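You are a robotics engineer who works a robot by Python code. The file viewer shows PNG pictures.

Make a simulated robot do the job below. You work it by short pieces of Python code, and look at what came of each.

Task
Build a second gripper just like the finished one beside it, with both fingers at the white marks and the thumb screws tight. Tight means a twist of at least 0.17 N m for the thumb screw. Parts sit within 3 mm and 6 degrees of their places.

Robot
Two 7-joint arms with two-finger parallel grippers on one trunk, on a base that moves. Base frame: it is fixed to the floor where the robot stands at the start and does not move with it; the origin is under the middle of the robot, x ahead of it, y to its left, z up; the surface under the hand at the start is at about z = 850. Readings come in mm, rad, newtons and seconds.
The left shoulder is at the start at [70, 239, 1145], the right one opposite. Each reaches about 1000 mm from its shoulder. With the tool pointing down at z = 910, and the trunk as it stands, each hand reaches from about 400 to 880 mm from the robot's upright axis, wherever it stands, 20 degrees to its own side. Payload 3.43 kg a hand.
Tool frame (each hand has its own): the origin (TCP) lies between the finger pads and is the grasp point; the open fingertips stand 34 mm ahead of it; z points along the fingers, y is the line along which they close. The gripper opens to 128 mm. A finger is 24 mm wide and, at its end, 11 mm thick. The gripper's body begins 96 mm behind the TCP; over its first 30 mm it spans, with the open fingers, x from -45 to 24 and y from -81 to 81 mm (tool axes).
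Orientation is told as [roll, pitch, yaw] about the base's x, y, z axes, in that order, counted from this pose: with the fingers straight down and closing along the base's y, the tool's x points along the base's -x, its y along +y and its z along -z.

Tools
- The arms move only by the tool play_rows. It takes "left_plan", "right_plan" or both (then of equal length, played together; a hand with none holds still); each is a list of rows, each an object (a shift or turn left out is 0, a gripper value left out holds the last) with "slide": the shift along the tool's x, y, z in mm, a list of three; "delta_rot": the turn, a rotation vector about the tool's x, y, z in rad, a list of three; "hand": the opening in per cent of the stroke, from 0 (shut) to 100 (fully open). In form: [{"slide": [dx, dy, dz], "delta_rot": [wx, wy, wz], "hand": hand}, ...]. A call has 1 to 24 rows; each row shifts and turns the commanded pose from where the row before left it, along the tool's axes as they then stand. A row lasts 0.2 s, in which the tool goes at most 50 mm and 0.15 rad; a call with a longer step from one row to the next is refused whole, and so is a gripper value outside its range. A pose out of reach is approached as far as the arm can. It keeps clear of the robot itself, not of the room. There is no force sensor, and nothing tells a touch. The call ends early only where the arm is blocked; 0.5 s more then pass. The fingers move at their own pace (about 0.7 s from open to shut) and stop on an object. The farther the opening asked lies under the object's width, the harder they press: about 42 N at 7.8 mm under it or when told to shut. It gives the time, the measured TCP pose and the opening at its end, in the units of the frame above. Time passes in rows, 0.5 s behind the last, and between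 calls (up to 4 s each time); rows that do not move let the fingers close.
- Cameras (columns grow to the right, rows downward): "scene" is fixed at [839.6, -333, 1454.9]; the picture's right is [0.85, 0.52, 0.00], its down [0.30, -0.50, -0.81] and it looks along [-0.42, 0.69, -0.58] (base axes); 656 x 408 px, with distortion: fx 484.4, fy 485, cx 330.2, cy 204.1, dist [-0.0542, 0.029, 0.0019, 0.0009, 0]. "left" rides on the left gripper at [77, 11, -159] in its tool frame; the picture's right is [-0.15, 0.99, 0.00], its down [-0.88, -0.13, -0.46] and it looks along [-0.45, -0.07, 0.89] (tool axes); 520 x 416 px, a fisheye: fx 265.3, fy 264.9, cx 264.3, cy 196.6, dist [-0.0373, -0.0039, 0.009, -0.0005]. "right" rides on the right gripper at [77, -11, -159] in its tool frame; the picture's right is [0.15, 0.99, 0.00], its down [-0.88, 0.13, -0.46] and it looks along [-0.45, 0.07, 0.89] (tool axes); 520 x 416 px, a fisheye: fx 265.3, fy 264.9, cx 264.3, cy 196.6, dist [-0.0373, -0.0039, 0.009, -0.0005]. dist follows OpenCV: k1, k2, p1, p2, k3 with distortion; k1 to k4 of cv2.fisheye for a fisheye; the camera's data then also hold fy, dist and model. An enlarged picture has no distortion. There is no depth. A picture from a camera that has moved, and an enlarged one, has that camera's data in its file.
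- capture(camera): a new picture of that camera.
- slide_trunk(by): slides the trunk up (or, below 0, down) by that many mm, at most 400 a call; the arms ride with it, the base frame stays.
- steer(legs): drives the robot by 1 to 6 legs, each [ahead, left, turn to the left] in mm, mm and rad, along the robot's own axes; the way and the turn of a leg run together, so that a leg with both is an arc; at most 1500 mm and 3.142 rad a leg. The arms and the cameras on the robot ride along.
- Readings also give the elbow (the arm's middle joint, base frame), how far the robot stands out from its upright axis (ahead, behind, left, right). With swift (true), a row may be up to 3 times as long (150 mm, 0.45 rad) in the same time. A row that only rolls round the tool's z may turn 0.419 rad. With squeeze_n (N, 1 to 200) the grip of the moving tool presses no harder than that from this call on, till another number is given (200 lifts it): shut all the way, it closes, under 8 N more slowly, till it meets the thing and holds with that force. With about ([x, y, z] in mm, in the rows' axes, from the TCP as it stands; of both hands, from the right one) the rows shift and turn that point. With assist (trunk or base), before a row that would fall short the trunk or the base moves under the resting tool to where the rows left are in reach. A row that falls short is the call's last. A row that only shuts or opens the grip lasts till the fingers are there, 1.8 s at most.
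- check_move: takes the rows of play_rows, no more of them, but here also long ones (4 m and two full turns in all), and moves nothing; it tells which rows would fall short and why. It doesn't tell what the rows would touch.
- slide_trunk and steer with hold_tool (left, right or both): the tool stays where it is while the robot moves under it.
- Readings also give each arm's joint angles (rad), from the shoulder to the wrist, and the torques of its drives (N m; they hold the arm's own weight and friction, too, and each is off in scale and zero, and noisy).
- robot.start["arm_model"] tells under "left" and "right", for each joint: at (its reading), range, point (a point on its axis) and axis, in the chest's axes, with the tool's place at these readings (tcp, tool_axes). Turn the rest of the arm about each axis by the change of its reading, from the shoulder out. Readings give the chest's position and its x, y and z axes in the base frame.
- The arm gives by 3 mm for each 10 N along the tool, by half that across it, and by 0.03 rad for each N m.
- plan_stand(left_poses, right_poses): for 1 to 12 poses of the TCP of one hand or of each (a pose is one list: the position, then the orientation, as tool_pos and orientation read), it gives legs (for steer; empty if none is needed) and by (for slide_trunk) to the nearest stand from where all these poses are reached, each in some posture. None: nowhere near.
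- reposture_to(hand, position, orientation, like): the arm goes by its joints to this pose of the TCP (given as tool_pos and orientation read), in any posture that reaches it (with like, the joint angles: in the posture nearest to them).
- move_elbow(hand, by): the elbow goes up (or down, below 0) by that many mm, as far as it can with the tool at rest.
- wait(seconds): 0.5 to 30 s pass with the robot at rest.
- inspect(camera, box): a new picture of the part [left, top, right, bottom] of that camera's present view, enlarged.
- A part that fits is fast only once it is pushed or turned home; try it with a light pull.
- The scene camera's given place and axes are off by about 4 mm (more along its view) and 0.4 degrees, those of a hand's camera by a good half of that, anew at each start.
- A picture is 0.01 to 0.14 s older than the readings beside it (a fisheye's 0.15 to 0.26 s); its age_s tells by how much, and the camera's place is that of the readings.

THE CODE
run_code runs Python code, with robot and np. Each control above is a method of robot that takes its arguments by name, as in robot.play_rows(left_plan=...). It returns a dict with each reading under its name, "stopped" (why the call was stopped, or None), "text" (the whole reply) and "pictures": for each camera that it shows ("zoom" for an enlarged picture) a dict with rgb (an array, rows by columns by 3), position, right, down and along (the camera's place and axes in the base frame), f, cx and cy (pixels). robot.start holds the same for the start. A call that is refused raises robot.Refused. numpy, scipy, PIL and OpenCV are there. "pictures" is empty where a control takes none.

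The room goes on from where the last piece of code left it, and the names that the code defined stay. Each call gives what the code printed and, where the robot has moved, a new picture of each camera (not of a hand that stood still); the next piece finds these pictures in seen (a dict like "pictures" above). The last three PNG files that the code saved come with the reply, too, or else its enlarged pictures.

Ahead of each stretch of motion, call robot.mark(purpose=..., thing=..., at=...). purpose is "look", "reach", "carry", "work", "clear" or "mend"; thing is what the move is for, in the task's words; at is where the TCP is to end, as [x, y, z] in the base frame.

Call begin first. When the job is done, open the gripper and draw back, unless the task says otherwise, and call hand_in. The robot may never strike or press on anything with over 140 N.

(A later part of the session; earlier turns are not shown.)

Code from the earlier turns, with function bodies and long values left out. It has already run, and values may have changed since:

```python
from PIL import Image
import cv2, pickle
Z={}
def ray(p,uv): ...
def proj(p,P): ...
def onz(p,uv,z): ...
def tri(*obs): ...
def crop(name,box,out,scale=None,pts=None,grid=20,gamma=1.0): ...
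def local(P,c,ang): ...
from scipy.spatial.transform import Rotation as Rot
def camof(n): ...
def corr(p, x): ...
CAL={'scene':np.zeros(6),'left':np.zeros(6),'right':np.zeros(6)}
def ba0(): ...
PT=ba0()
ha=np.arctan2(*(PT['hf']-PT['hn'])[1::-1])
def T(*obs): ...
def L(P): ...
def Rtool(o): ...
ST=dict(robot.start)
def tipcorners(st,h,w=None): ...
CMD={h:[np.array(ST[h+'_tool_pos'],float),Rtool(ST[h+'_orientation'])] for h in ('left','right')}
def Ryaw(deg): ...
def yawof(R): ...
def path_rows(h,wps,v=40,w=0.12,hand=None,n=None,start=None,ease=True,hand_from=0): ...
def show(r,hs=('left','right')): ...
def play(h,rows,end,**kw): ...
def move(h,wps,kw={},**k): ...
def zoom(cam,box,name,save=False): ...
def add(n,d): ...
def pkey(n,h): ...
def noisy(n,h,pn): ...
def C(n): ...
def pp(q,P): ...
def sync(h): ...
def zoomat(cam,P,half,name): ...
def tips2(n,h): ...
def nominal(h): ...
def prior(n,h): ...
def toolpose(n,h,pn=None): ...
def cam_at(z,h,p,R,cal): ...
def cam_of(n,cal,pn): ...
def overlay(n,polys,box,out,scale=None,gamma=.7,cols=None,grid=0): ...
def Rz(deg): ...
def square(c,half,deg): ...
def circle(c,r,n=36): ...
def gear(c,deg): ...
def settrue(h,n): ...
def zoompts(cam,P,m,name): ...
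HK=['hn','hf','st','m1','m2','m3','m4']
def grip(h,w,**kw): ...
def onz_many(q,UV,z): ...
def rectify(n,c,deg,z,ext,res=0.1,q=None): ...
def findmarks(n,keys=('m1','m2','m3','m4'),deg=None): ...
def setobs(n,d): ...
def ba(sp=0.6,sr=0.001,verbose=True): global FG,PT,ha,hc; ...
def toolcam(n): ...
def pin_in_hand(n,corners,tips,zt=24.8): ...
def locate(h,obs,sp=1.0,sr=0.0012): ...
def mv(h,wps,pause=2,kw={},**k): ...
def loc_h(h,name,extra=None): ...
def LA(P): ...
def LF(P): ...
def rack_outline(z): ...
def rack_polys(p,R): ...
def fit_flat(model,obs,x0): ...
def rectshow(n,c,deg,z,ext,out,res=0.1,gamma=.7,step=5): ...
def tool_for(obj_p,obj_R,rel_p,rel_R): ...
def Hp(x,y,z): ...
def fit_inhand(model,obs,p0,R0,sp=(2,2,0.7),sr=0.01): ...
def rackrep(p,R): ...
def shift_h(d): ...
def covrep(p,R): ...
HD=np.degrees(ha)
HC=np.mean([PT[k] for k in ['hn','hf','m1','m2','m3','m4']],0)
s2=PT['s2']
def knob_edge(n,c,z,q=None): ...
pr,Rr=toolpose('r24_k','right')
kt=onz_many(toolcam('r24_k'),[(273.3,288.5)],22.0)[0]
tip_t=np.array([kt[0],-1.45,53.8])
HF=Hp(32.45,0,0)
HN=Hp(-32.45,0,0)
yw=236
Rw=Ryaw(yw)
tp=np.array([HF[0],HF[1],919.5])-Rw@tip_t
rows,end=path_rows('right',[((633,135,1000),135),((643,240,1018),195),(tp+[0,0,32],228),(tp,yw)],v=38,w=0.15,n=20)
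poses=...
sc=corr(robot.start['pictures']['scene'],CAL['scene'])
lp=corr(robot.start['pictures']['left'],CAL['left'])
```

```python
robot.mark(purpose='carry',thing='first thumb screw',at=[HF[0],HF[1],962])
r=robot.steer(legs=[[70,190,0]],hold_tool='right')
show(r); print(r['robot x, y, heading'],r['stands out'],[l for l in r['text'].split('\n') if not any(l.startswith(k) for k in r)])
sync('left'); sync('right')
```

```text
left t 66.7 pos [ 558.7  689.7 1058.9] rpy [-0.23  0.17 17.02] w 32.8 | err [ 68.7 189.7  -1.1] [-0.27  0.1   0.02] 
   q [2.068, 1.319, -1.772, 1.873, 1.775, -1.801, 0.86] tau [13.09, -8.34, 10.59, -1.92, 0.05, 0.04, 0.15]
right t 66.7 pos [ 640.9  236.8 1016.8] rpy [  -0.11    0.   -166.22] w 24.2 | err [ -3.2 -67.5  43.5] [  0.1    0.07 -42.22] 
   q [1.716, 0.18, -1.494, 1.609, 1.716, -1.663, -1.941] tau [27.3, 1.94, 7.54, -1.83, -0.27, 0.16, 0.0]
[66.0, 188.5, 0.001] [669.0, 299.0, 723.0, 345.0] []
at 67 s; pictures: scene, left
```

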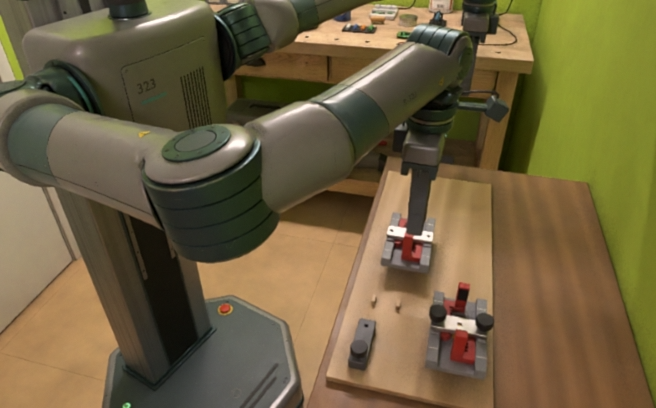

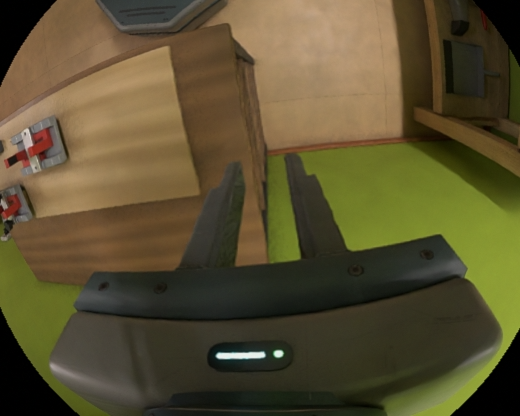

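```python
zoompts('right',[PT[k] for k in HK],12,'r26_h')
d=findmarks('r26_h',('m1','m3','m4')); setobs('r26_h',d)
p,R=locate('right',{'r26_h':d})
rectshow('r26_h',HC,HD,914.4,(-45,45,-20,20),'a.png',res=0.08)
rectshow('r26_h',HC,HD,905.3,(-30,30,-56,56),'b.png',res=0.12)
```

```text
located [ 641.52  236.11 1017.38] rpy [  -0.12   -0.05 -166.1 ] corr [ 1.4874 -0.4367  0.6617  0.0002  0.0001  0.0003] res [-0.7  0.2  0.3  0.6  0.4 -0.8]
at 67 s; pictures: a.png, b.png
```

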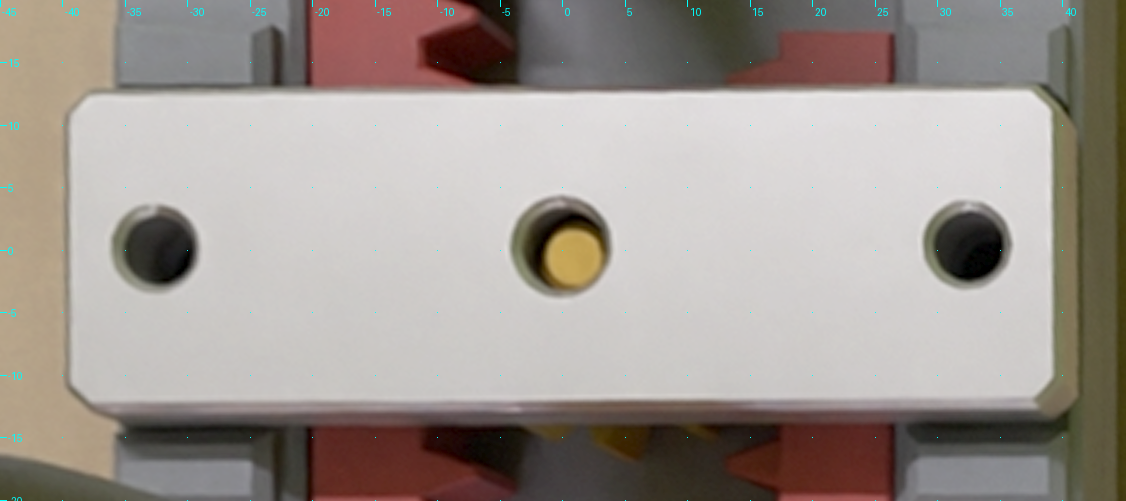

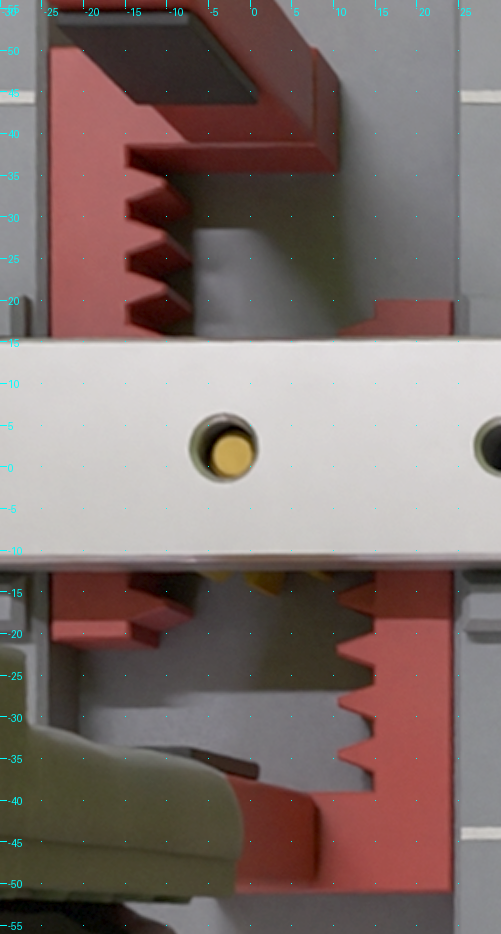

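```python
CMD['right']=[p,R]
HFc=Hp(32.4,0.35,0)
yw=236; Rw=Ryaw(yw); tp=np.array([HFc[0],HFc[1],918.5])-Rw@tip_t; print(tp)
rows,end=path_rows('right',[(tp+[0,-8,34],228),(tp,yw)],v=25,w=0.14)
chk=robot.check_move(right_plan=rows)['text']; print(len(rows),chk); assert 'every row' in chk
r=play('right',rows+[{},{}],end)
p,R=loc_h('right','r27_h')
def tiprep(p,R): print('tip',(Rz(-HD)@(p+R@tip_t-[HC[0],HC[1],0])).round(2),'tcp',(Rz(-HD)@(p-[HC[0],HC[1],0])).round(2),'knob',(Rz(-HD)@(p+R@[kt[0],0,28]-[HC[0],HC[1],0])).round(2))
tiprep(p,R)
zoomat('scene',[Hp(20,0,922)],34,'s27')
crop('r27_h',(0,0,520,520),'a.png',scale=2,gamma=.7,pts=proj(C('r27_h'),[PT[k] for k in ['m1','m2','m3','m4']]+[Hp(x,0,914.4) for x in(-32.45,0,32.45)]+[p+R@kt]))
crop('s27',(270,60,490,300),'c.png',scale=4,gamma=.6,pts=proj(C('s27'),[Hp(32.4,0.45,914.4),p+R@tip_t,p+R@kt]))
```

```text
[643.98683592 304.65889467 972.3       ]
9 every row is in reach
right t 69.5 pos [643.  304.8 972.4] rpy [   0.23    0.17 -123.99] w 24.2 | err [-1.   0.1  0.1] [ 0.01 -0.29  0.01] 
   q [1.632, 0.026, -1.506, 1.478, 1.618, -1.637, -2.662] tau [27.56, 1.47, 7.02, -1.76, -0.3, 0.15, -0.04]
  skip r27_h m1 11.3 1.6
  skip r27_h m2 11.7 1.6
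  skip r27_h m4 4.5 6.2
located [643.37 303.73 972.48] rpy [   0.22    0.15 -124.02] corr [ 0.127  -0.3336  0.0142 -0.     -0.     -0.    ] res [0. 0.]
tip [ 31.78  -0.43 918.68] tcp [ 32.58  -1.39 972.48] knob [ 32.58  -1.52 944.48]
at 70 s; pictures: scene, right, a.png, c.png
```

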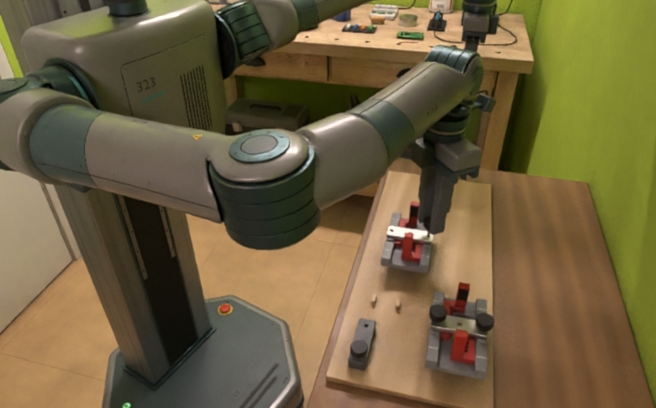

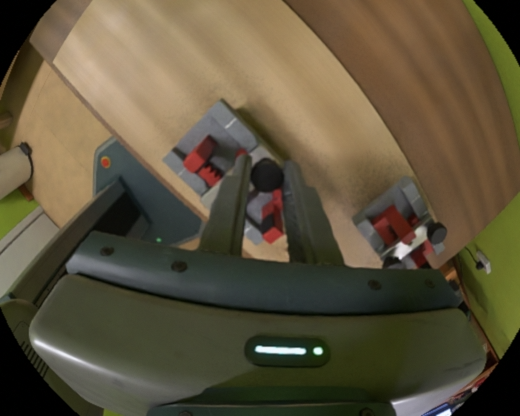

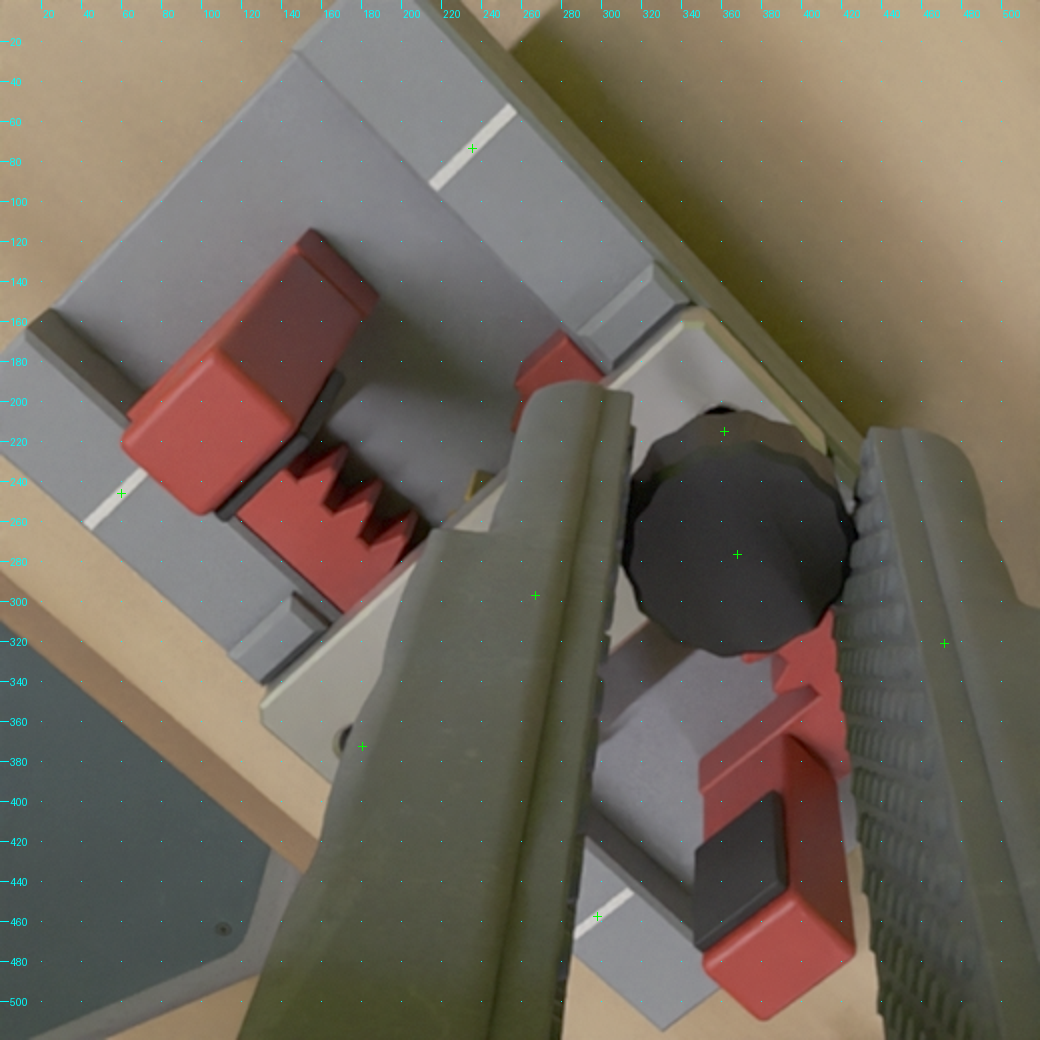

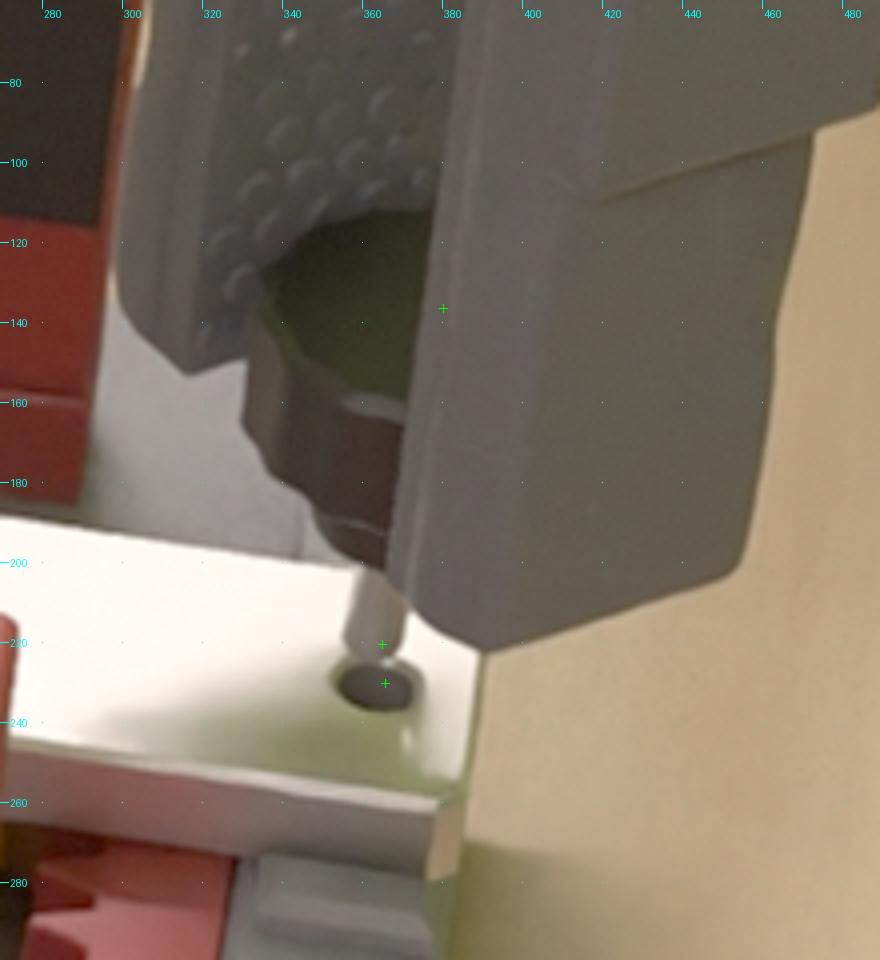

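```python
CMD['right']=[p,R]
robot.mark(purpose='carry',thing='first thumb screw',at=[HF[0],HF[1],959])
rows,end=path_rows('right',[(p+shift_h([0.65,0.7,-3]),R)],n=2,ease=False)
rows2,end=path_rows('right',[(p+shift_h([0.65,0.7,-7]),R),(p+shift_h([0.1,1.3,-13.5]),R)],n=4,ease=False,start=end)
r=play('right',rows+rows2+[{},{}],end,squeeze_n=10)
def markpts(n,keys=('m1','m2','m3','m4')):
    """whole marks give their centre; half hidden ones give their outer end"""
    out={}
    for k in keys:
        im,X,Y=rectify(n,PT[k],HD,PT[k][2],(-11,11,-5,5)); g=im.astype(float).min(2)
        g2=g-cv2.medianBlur(g.astype(np.uint8),41); mx=np.percentile(g2,99.3)
        if mx<18: continue
        nl,lab,st,_=cv2.connectedComponentsWithStats((g2>mx*.5).astype(np.uint8))
        for i in 1+np.argsort(-st[1:,4])[:2]:
            wd,ht=st[i,2]*.1,st[i,3]*.1
            if not(1.1<ht<2.0 and 4<wd<15 and st[i,4]*.01>wd*1.0): continue
            m=lab==i; y=Y[m].mean(); row=m[int(round((5-y)/.1))]; xs=X[0][row]; lo,hi=xs.min(),xs.max()
            if wd>12.8: x=X[m].mean()
            else:
                a,b=lo+6.8,hi-6.8; x=a if abs(a)<abs(b) else b
                if abs(x)>2: continue
            out[k]=tuple(proj(C(n),PT[k]+Rz(HD)@[x,y,0])[0]); break
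    return out
def loc_r(name):
    zoompts('right',[PT[k] for k in HK],12,name); d=markpts(name); print(list(d))
    return locate('right',{name:d}) if d else toolpose(name,'right')
p,R=loc_r('r28_h'); tiprep(p,R)
zoomat('scene',[Hp(20,0,922)],34,'s28')
zoom('right',[225,135,305,215],'r28_k')
crop('r28_k',(100,100,440,440),'a.png',scale=2,gamma=.55)
crop('s28',(270,80,490,300),'c.png',scale=4,gamma=.6,pts=proj(C('s28'),[Hp(32.4,0.45,914.4),p+R@kt]))
```

```text
right t 71.2 pos [643.3 306.5 959.5] rpy [   0.34    0.29 -123.99] w 23.9 | err [0.2 1.5 0.5] [ 0.04 -0.18  0.03] 
   q [1.614, 0.023, -1.518, 1.477, 1.599, -1.623, -2.662] tau [27.37, 1.1, 6.64, -1.06, -0.21, -0.1, -0.05]
['m1', 'm2', 'm3']
located [643.33 305.57 958.37] rpy [   0.44    0.16 -124.36] corr [ 0.1468 -0.8288 -0.9729 -0.0014 -0.0005 -0.0063] res [ 0.1 -2.9 -3.2  1.8  2.6  1.2]
tip [ 32.42   1.19 904.56] tcp [ 33.08   0.39 958.37] knob [ 33.15   0.17 930.37]
at 71 s; pictures: scene, right, a.png, c.png
```

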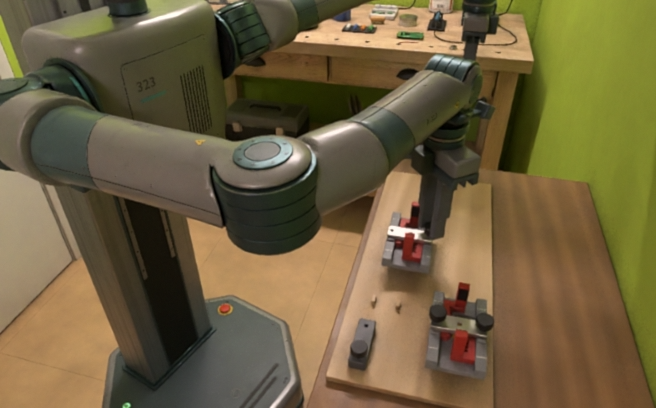

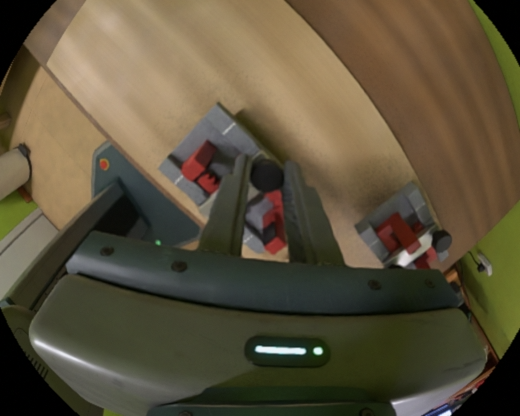

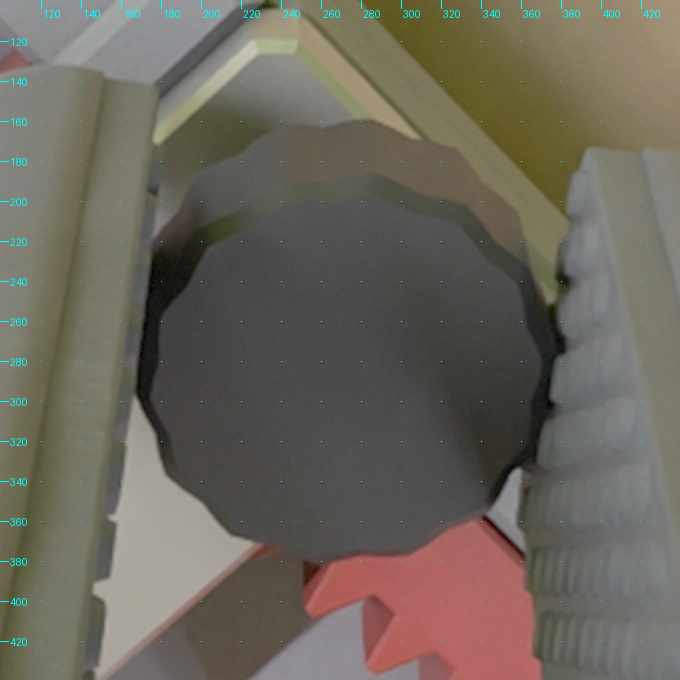

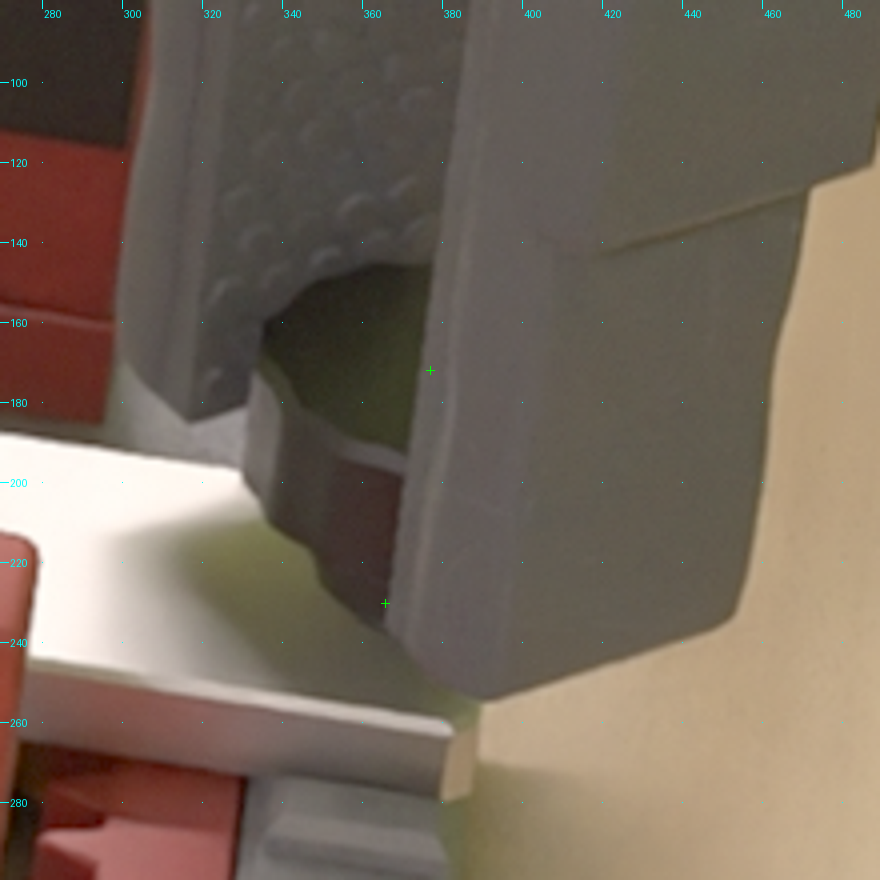

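```python
a=Z['s27']['rgb'].astype(np.float32).mean(2); b=Z['s28']['rgb'].astype(np.float32).mean(2)
print({k:Z['s27'][k] for k in('f','cx','cy')},{k:Z['s28'][k] for k in('f','cx','cy')})
I=np.dstack([a,b,b]).astype(np.uint8); Image.fromarray(I).resize((1312,824),Image.BICUBIC).save('a.png')
crop('r28_h',(0,0,520,520),'b.png',scale=2,gamma=.7,pts=proj(C('r28_h'),[PT[k] for k in ['m1','m2','m3','m4']]))
```

```text
{'f': 2897.7, 'cx': -226.1, 'cy': 38.8} {'f': 2897.7, 'cx': -226.1, 'cy': 38.8}
at 71 s; pictures: a.png, b.png
```

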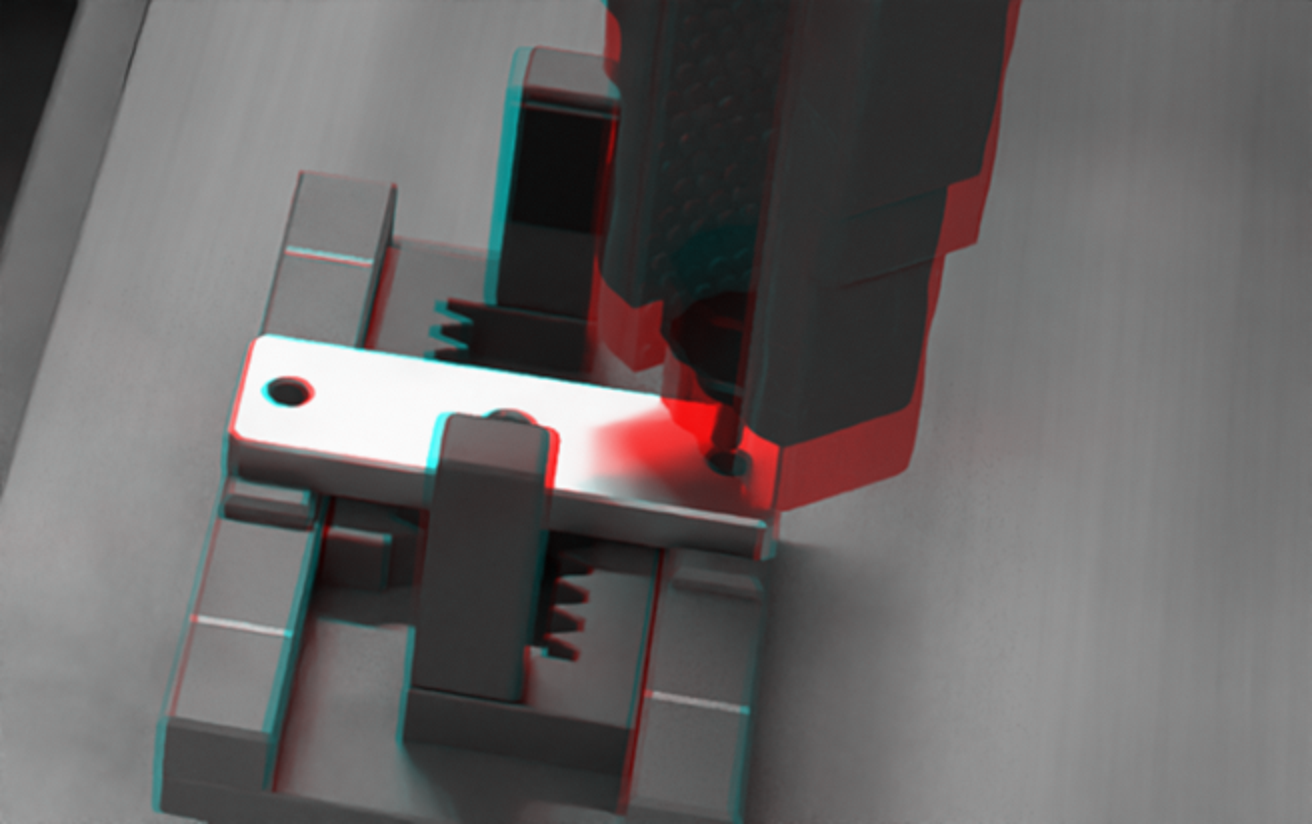

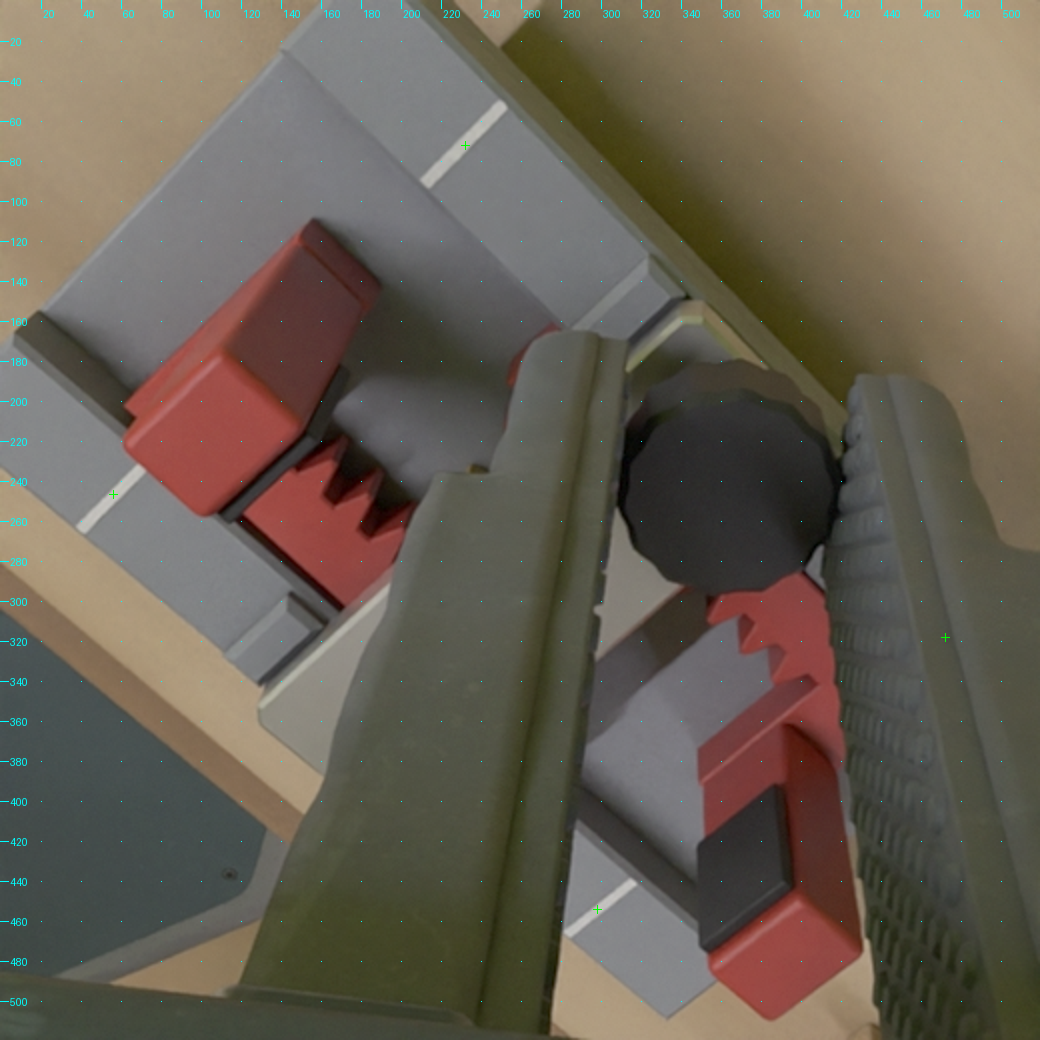

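```python
zoompts('left',[Hp(x,y,z) for x in(-45,45) for y in(-66,66) for z in(862,950)],3,'l28')
crop('l28',(0,0,520,520),'a.png',scale=2,gamma=.6,grid=0)
zoomat('scene',[Hp(0,-55,880)],30,'s28b'); crop('s28b',(80,60,580,412),'b.png',scale=2,gamma=.5,grid=0)
crop('l_tipL',(200,400,520,520),'c.png',scale=3,gamma=.6)
print(local(onz(C('l_tipL'),(349,448),862),HC,ha),local(onz(C('l_tipL'),(243,491),862),HC,ha))
```

```text
[-32.7  20.4 862. ] [-33.1 -22.5 862. ]
at 71 s; pictures: a.png, b.png, c.png
```

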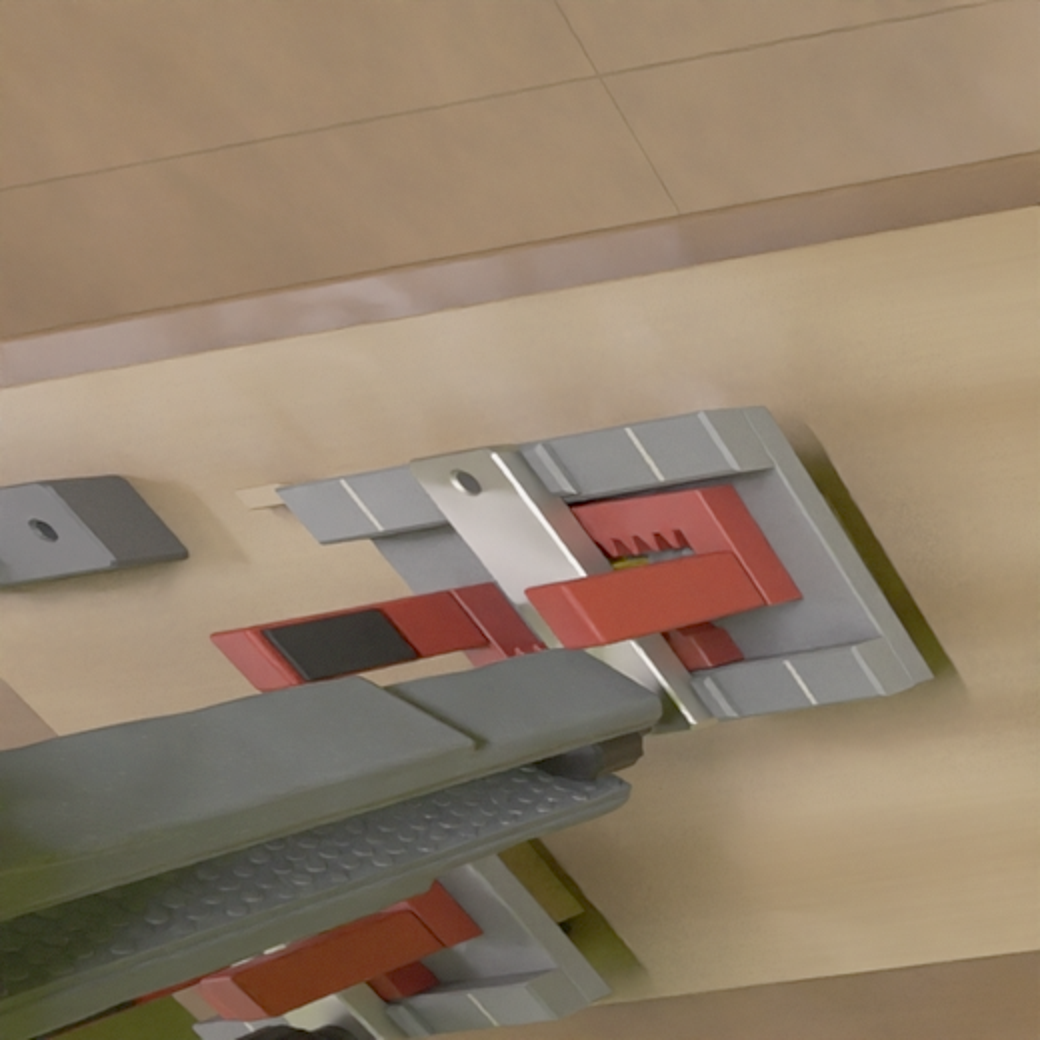

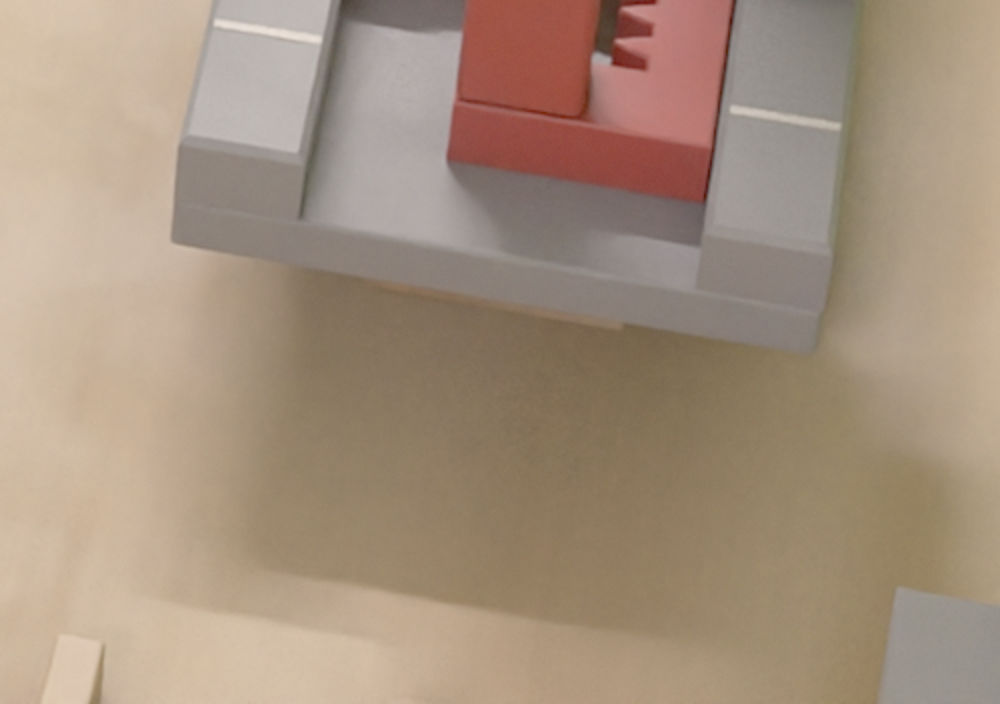

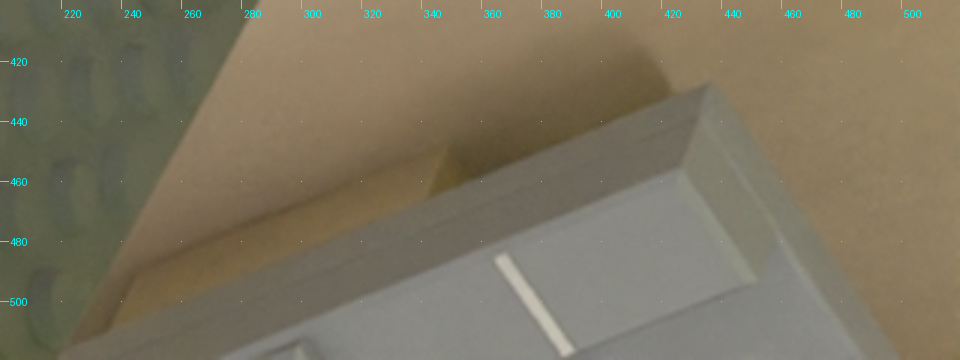

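```python
robot.mark(purpose='work',thing='first thumb screw',at=[HF[0],HF[1],957.5])
def twist_rows(h,deg,dz=0,d0=(0,0,0),n=None,hand=None,ease=True):
    """roll about the tool's z (clockwise from above if deg>0), sinking dz; d0 is a base-frame shift taken in the first rows"""
    p,R=CMD[h]; a=np.radians(deg); n=n or int(np.ceil(abs(a)/0.415+(0.9 if ease else 0)))
    w=np.ones(n)
    if ease and n>2: w[0]=w[-1]=0.55
    w/=w.sum(); rows=[]; d0=np.array(d0,float); k0=min(2,n)
    for i in range(n):
        d=np.array([0,0,-dz*w[i]])+(d0/k0 if i<k0 else 0)
        row={'slide':(R.T@d).round(4).tolist(),'delta_rot':[0,0,float(a*w[i])]}
        if hand is not None: row['hand']=hand/1.28
        rows.append(row); p=p+d; R=R@Rot.from_rotvec([0,0,a*w[i]]).as_matrix()
    return rows,[p,R]
CMD['right']=[np.array([643.2,306.0,959.2]),Rtool(ST['right_orientation'])]
rows,end=twist_rows('right',308.6,dz=0.8,d0=shift_h([-0.5,-0.5,-0.4]))
print(len(rows),robot.check_move(right_plan=rows)['text'])
r=play('right',rows+[{}],end,squeeze_n=10)
p,R=loc_r('r29_h'); tiprep(p,R)
zoomat('scene',[Hp(20,0,922)],34,'s29')
zoom('right',[225,135,305,215],'r29_k')
crop('r29_k',(100,100,440,440),'a.png',scale=2,gamma=.55)
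crop('s29',(100,60,490,360),'c.png',scale=3,gamma=.6,pts=proj(C('s29'),[Hp(-32.6,0.15,914.4),p+R@kt]))
```

```text
14 every row is in reach
right t 74.6 pos [643.5 306.8 958.5] rpy [  0.06   0.11 -72.65] w 23.9 | err [0.6 1.4 0.5] [ 0.08  0.42 -0.06] 
   q [1.73, 0.019, -1.669, 1.471, 1.735, -1.491, 2.709] tau [27.37, 3.38, 6.08, -1.73, 0.44, -0.32, 0.05]
['m1', 'm2', 'm3', 'm4']
located [643.04 305.31 958.6 ] rpy [ -0.06   0.04 -72.09] corr [-0.5154 -1.1713  0.1119  0.0001  0.0012  0.0107] res [-2.4  1.6  2.9  2.2 -2.1 -2.4  2.5 -1.1]
tip [ 31.22   0.07 904.81] tcp [ 32.72   0.23 958.6 ] knob [ 32.7    0.09 930.6 ]
at 75 s; pictures: scene, right, a.png, c.png
```

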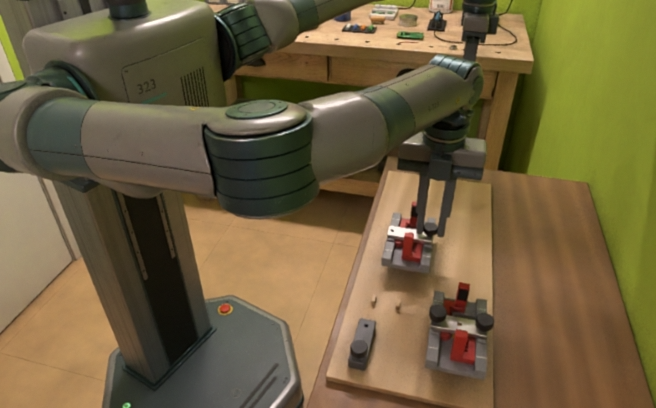

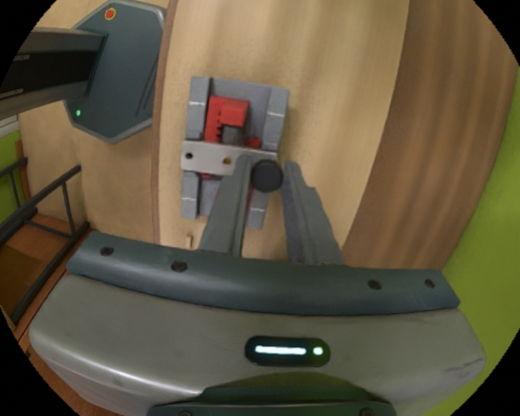

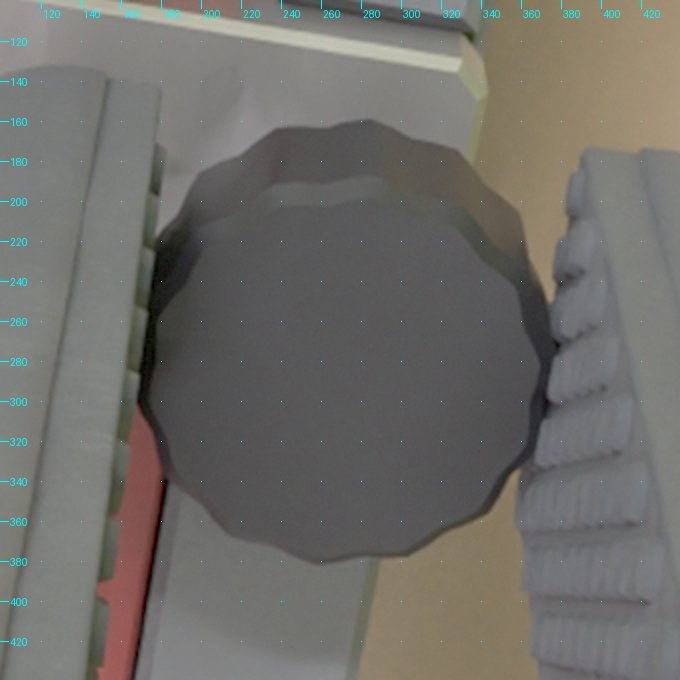

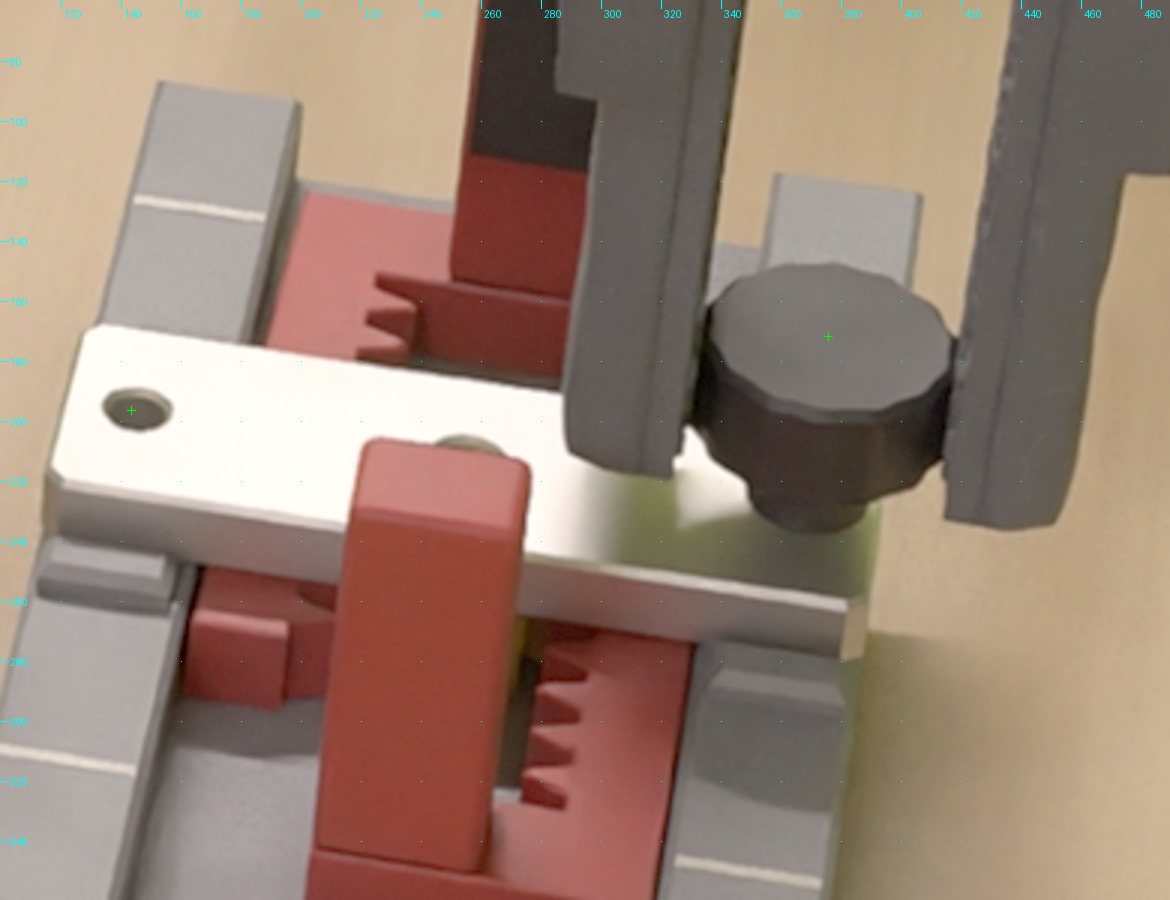

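```python
rows,end=twist_rows('right',-308.6)
r=play('right',[{'hand':31.5/1.28}]+rows+[{}],end)
p,R=loc_r('r30_h'); tiprep(p,R)
zoomat('scene',[Hp(20,0,922)],34,'s30')
zoom('right',[225,135,305,215],'r30_k')
crop('r30_k',(100,100,440,440),'a.png',scale=2,gamma=.55)
crop('s30',(100,60,490,360),'c.png',scale=3,gamma=.6,pts=proj(C('s30'),[Hp(-32.6,0.15,914.4),p+R@kt]))
```

```text
right t 78.5 pos [642.  305.9 956.5] rpy [   0.06   -0.06 -124.22] w 31.0 | err [-0.9  0.5 -1.5] [-0.12  0.43 -0.23] 
   q [1.628, 0.023, -1.532, 1.475, 1.62, -1.613, -2.662] tau [27.05, 0.83, 7.25, -1.78, -0.19, 0.22, -0.12]
['m1', 'm2', 'm3']
located [642.81 304.67 958.04] rpy [   0.08   -0.08 -124.66] corr [ 0.2826 -0.7268  1.1192 -0.001   0.0002 -0.0072] res [-1.4 -1.8 -3.8  1.2  4.4  0.8]
tip [ 31.27   0.6  904.24] tcp [ 32.32  -0.33 958.04] knob [ 32.18  -0.48 930.04]
at 78 s; pictures: scene, right, a.png, c.png
```

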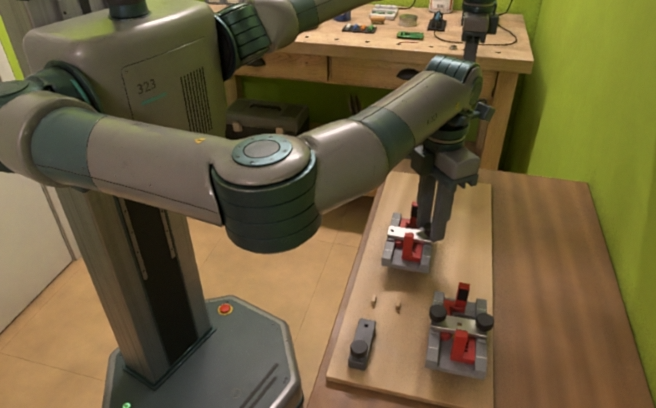

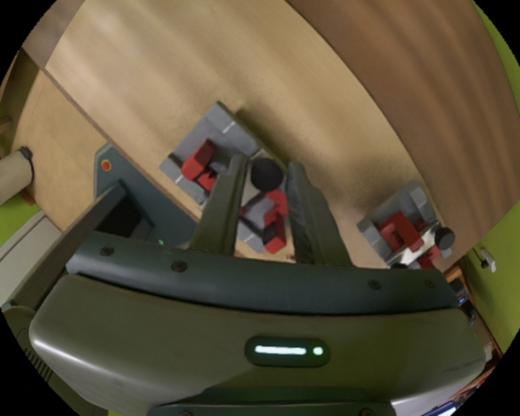

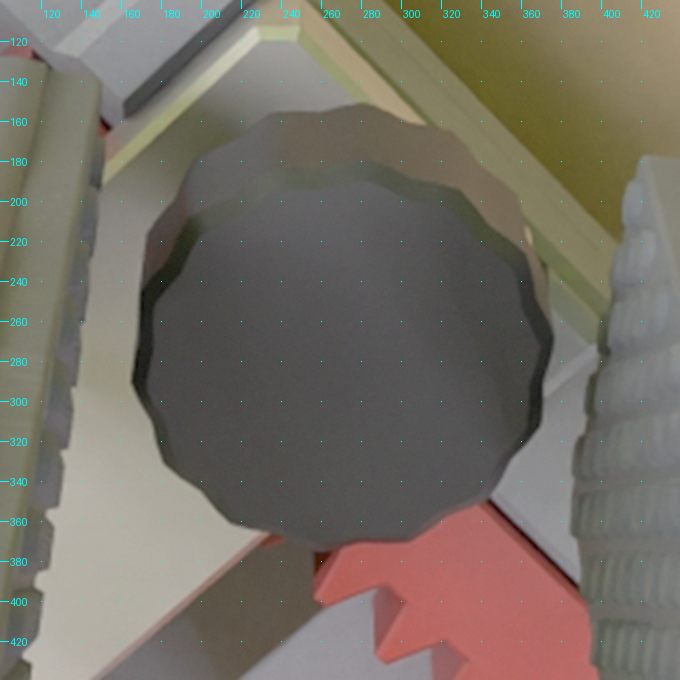

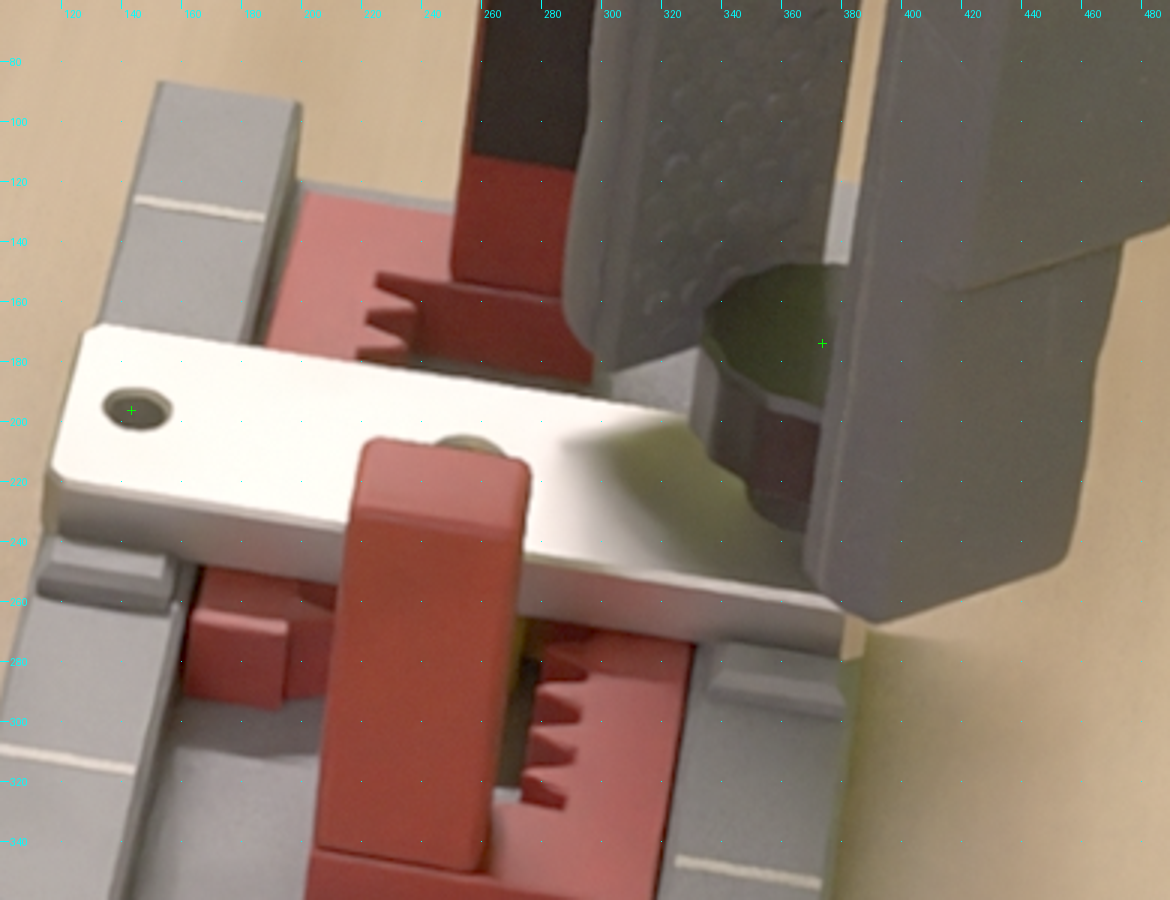

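```python
def knob_fit(n,ztop=22.0):
    """knob centre (tool x,y) and flute phase from its outline"""
    q=toolcam(n); g=cv2.GaussianBlur(np.log(Z[n]['rgb'].astype(np.float32).max(2)+12),(0,0),1.0)
    thf=np.radians(np.arange(128,233,1.5)); thn=np.radians(np.arange(-52,53,1.5))
    def samp(x,y,ph,dr):
        out=[]
        for th,z in((thf,ztop+1),(thn,ztop+11)):
            rr=12.05+0.17*np.cos(14*(th-ph))+dr
            P=np.c_[x+rr*np.cos(th),y+rr*np.sin(th),np.full(len(th),z)]; u=proj(q,P).astype(np.float32)
            out.append(cv2.remap(g,u[None,:,0],u[None,:,1],cv2.INTER_LINEAR)[0])
        return np.concatenate(out)
    def score(v): return -np.sqrt(np.clip(samp(*v,0.2)-samp(*v,-0.2),0,None)+1e-4).mean()
    best=min(((score((x,y,ph)),x,y,ph) for x in np.arange(-2.5,2.6,.25) for y in np.arange(-2,2.1,.4) for ph in np.radians([0,6.4,12.9,19.3])))
    from scipy.optimize import minimize
    s=minimize(score,best[1:],method='Nelder-Mead',options=dict(initial_simplex=np.array(best[1:])+np.r_[np.zeros((1,3)),np.diag([.15,.25,.05])]))
    return np.array([s.x[0],s.x[1],np.degrees(s.x[2])%(360/14)]).round(2)
for n in['r23_k','r24_k','r28_k','r29_k','r30_k']: print(n,knob_fit(n))
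k=knob_fit('r30_k'); R=CMD['right'][1]; d0=R@[k[0]*0.85,k[1]*0.85,0]; print(d0)
assert np.linalg.norm(d0)<1.6
rows0,end=path_rows('right',[(CMD['right'][0]+d0,R)],n=1,ease=False); CMD['right']=end
rows,end=twist_rows('right',308.6,dz=0.75)
r=play('right',rows0+[{'hand':0}]+rows+[{}],end,squeeze_n=10)
zoomat('scene',[Hp(20,0,922)],34,'s31'); zoom('right',[225,135,305,215],'r31_k'); print(knob_fit('r31_k'))
crop('r31_k',(100,100,440,440),'a.png',scale=2,gamma=.55)
crop('s31',(280,120,440,290),'c.png',scale=5,gamma=.6,grid=10)
crop('s29',(280,120,440,290),'b.png',scale=5,gamma=.6,grid=10)
```

```text
r23_k [-0.4  -0.18 23.03]
r24_k [-0.38 -0.17 23.45]
r28_k [-0.39 -0.17 24.33]
r29_k [-0.47 -0.09 24.87]
r30_k [ 0.52 -0.47 23.62]
[-0.08415052  0.58981599 -0.00018696]
right t 83.1 pos [642.1 305.6 956.6] rpy [  0.    -0.11 -72.65] w 24.4 | err [-0.7 -0.4 -0.6] [-0.15  0.41 -0.06] 
   q [1.73, 0.019, -1.667, 1.471, 1.733, -1.494, 2.709] tau [29.46, 2.61, 7.57, -3.16, -0.19, 0.23, -0.13]
[-0.64  0.03 24.1 ]
at 83 s; pictures: scene, right, a.png, c.png, b.png
```

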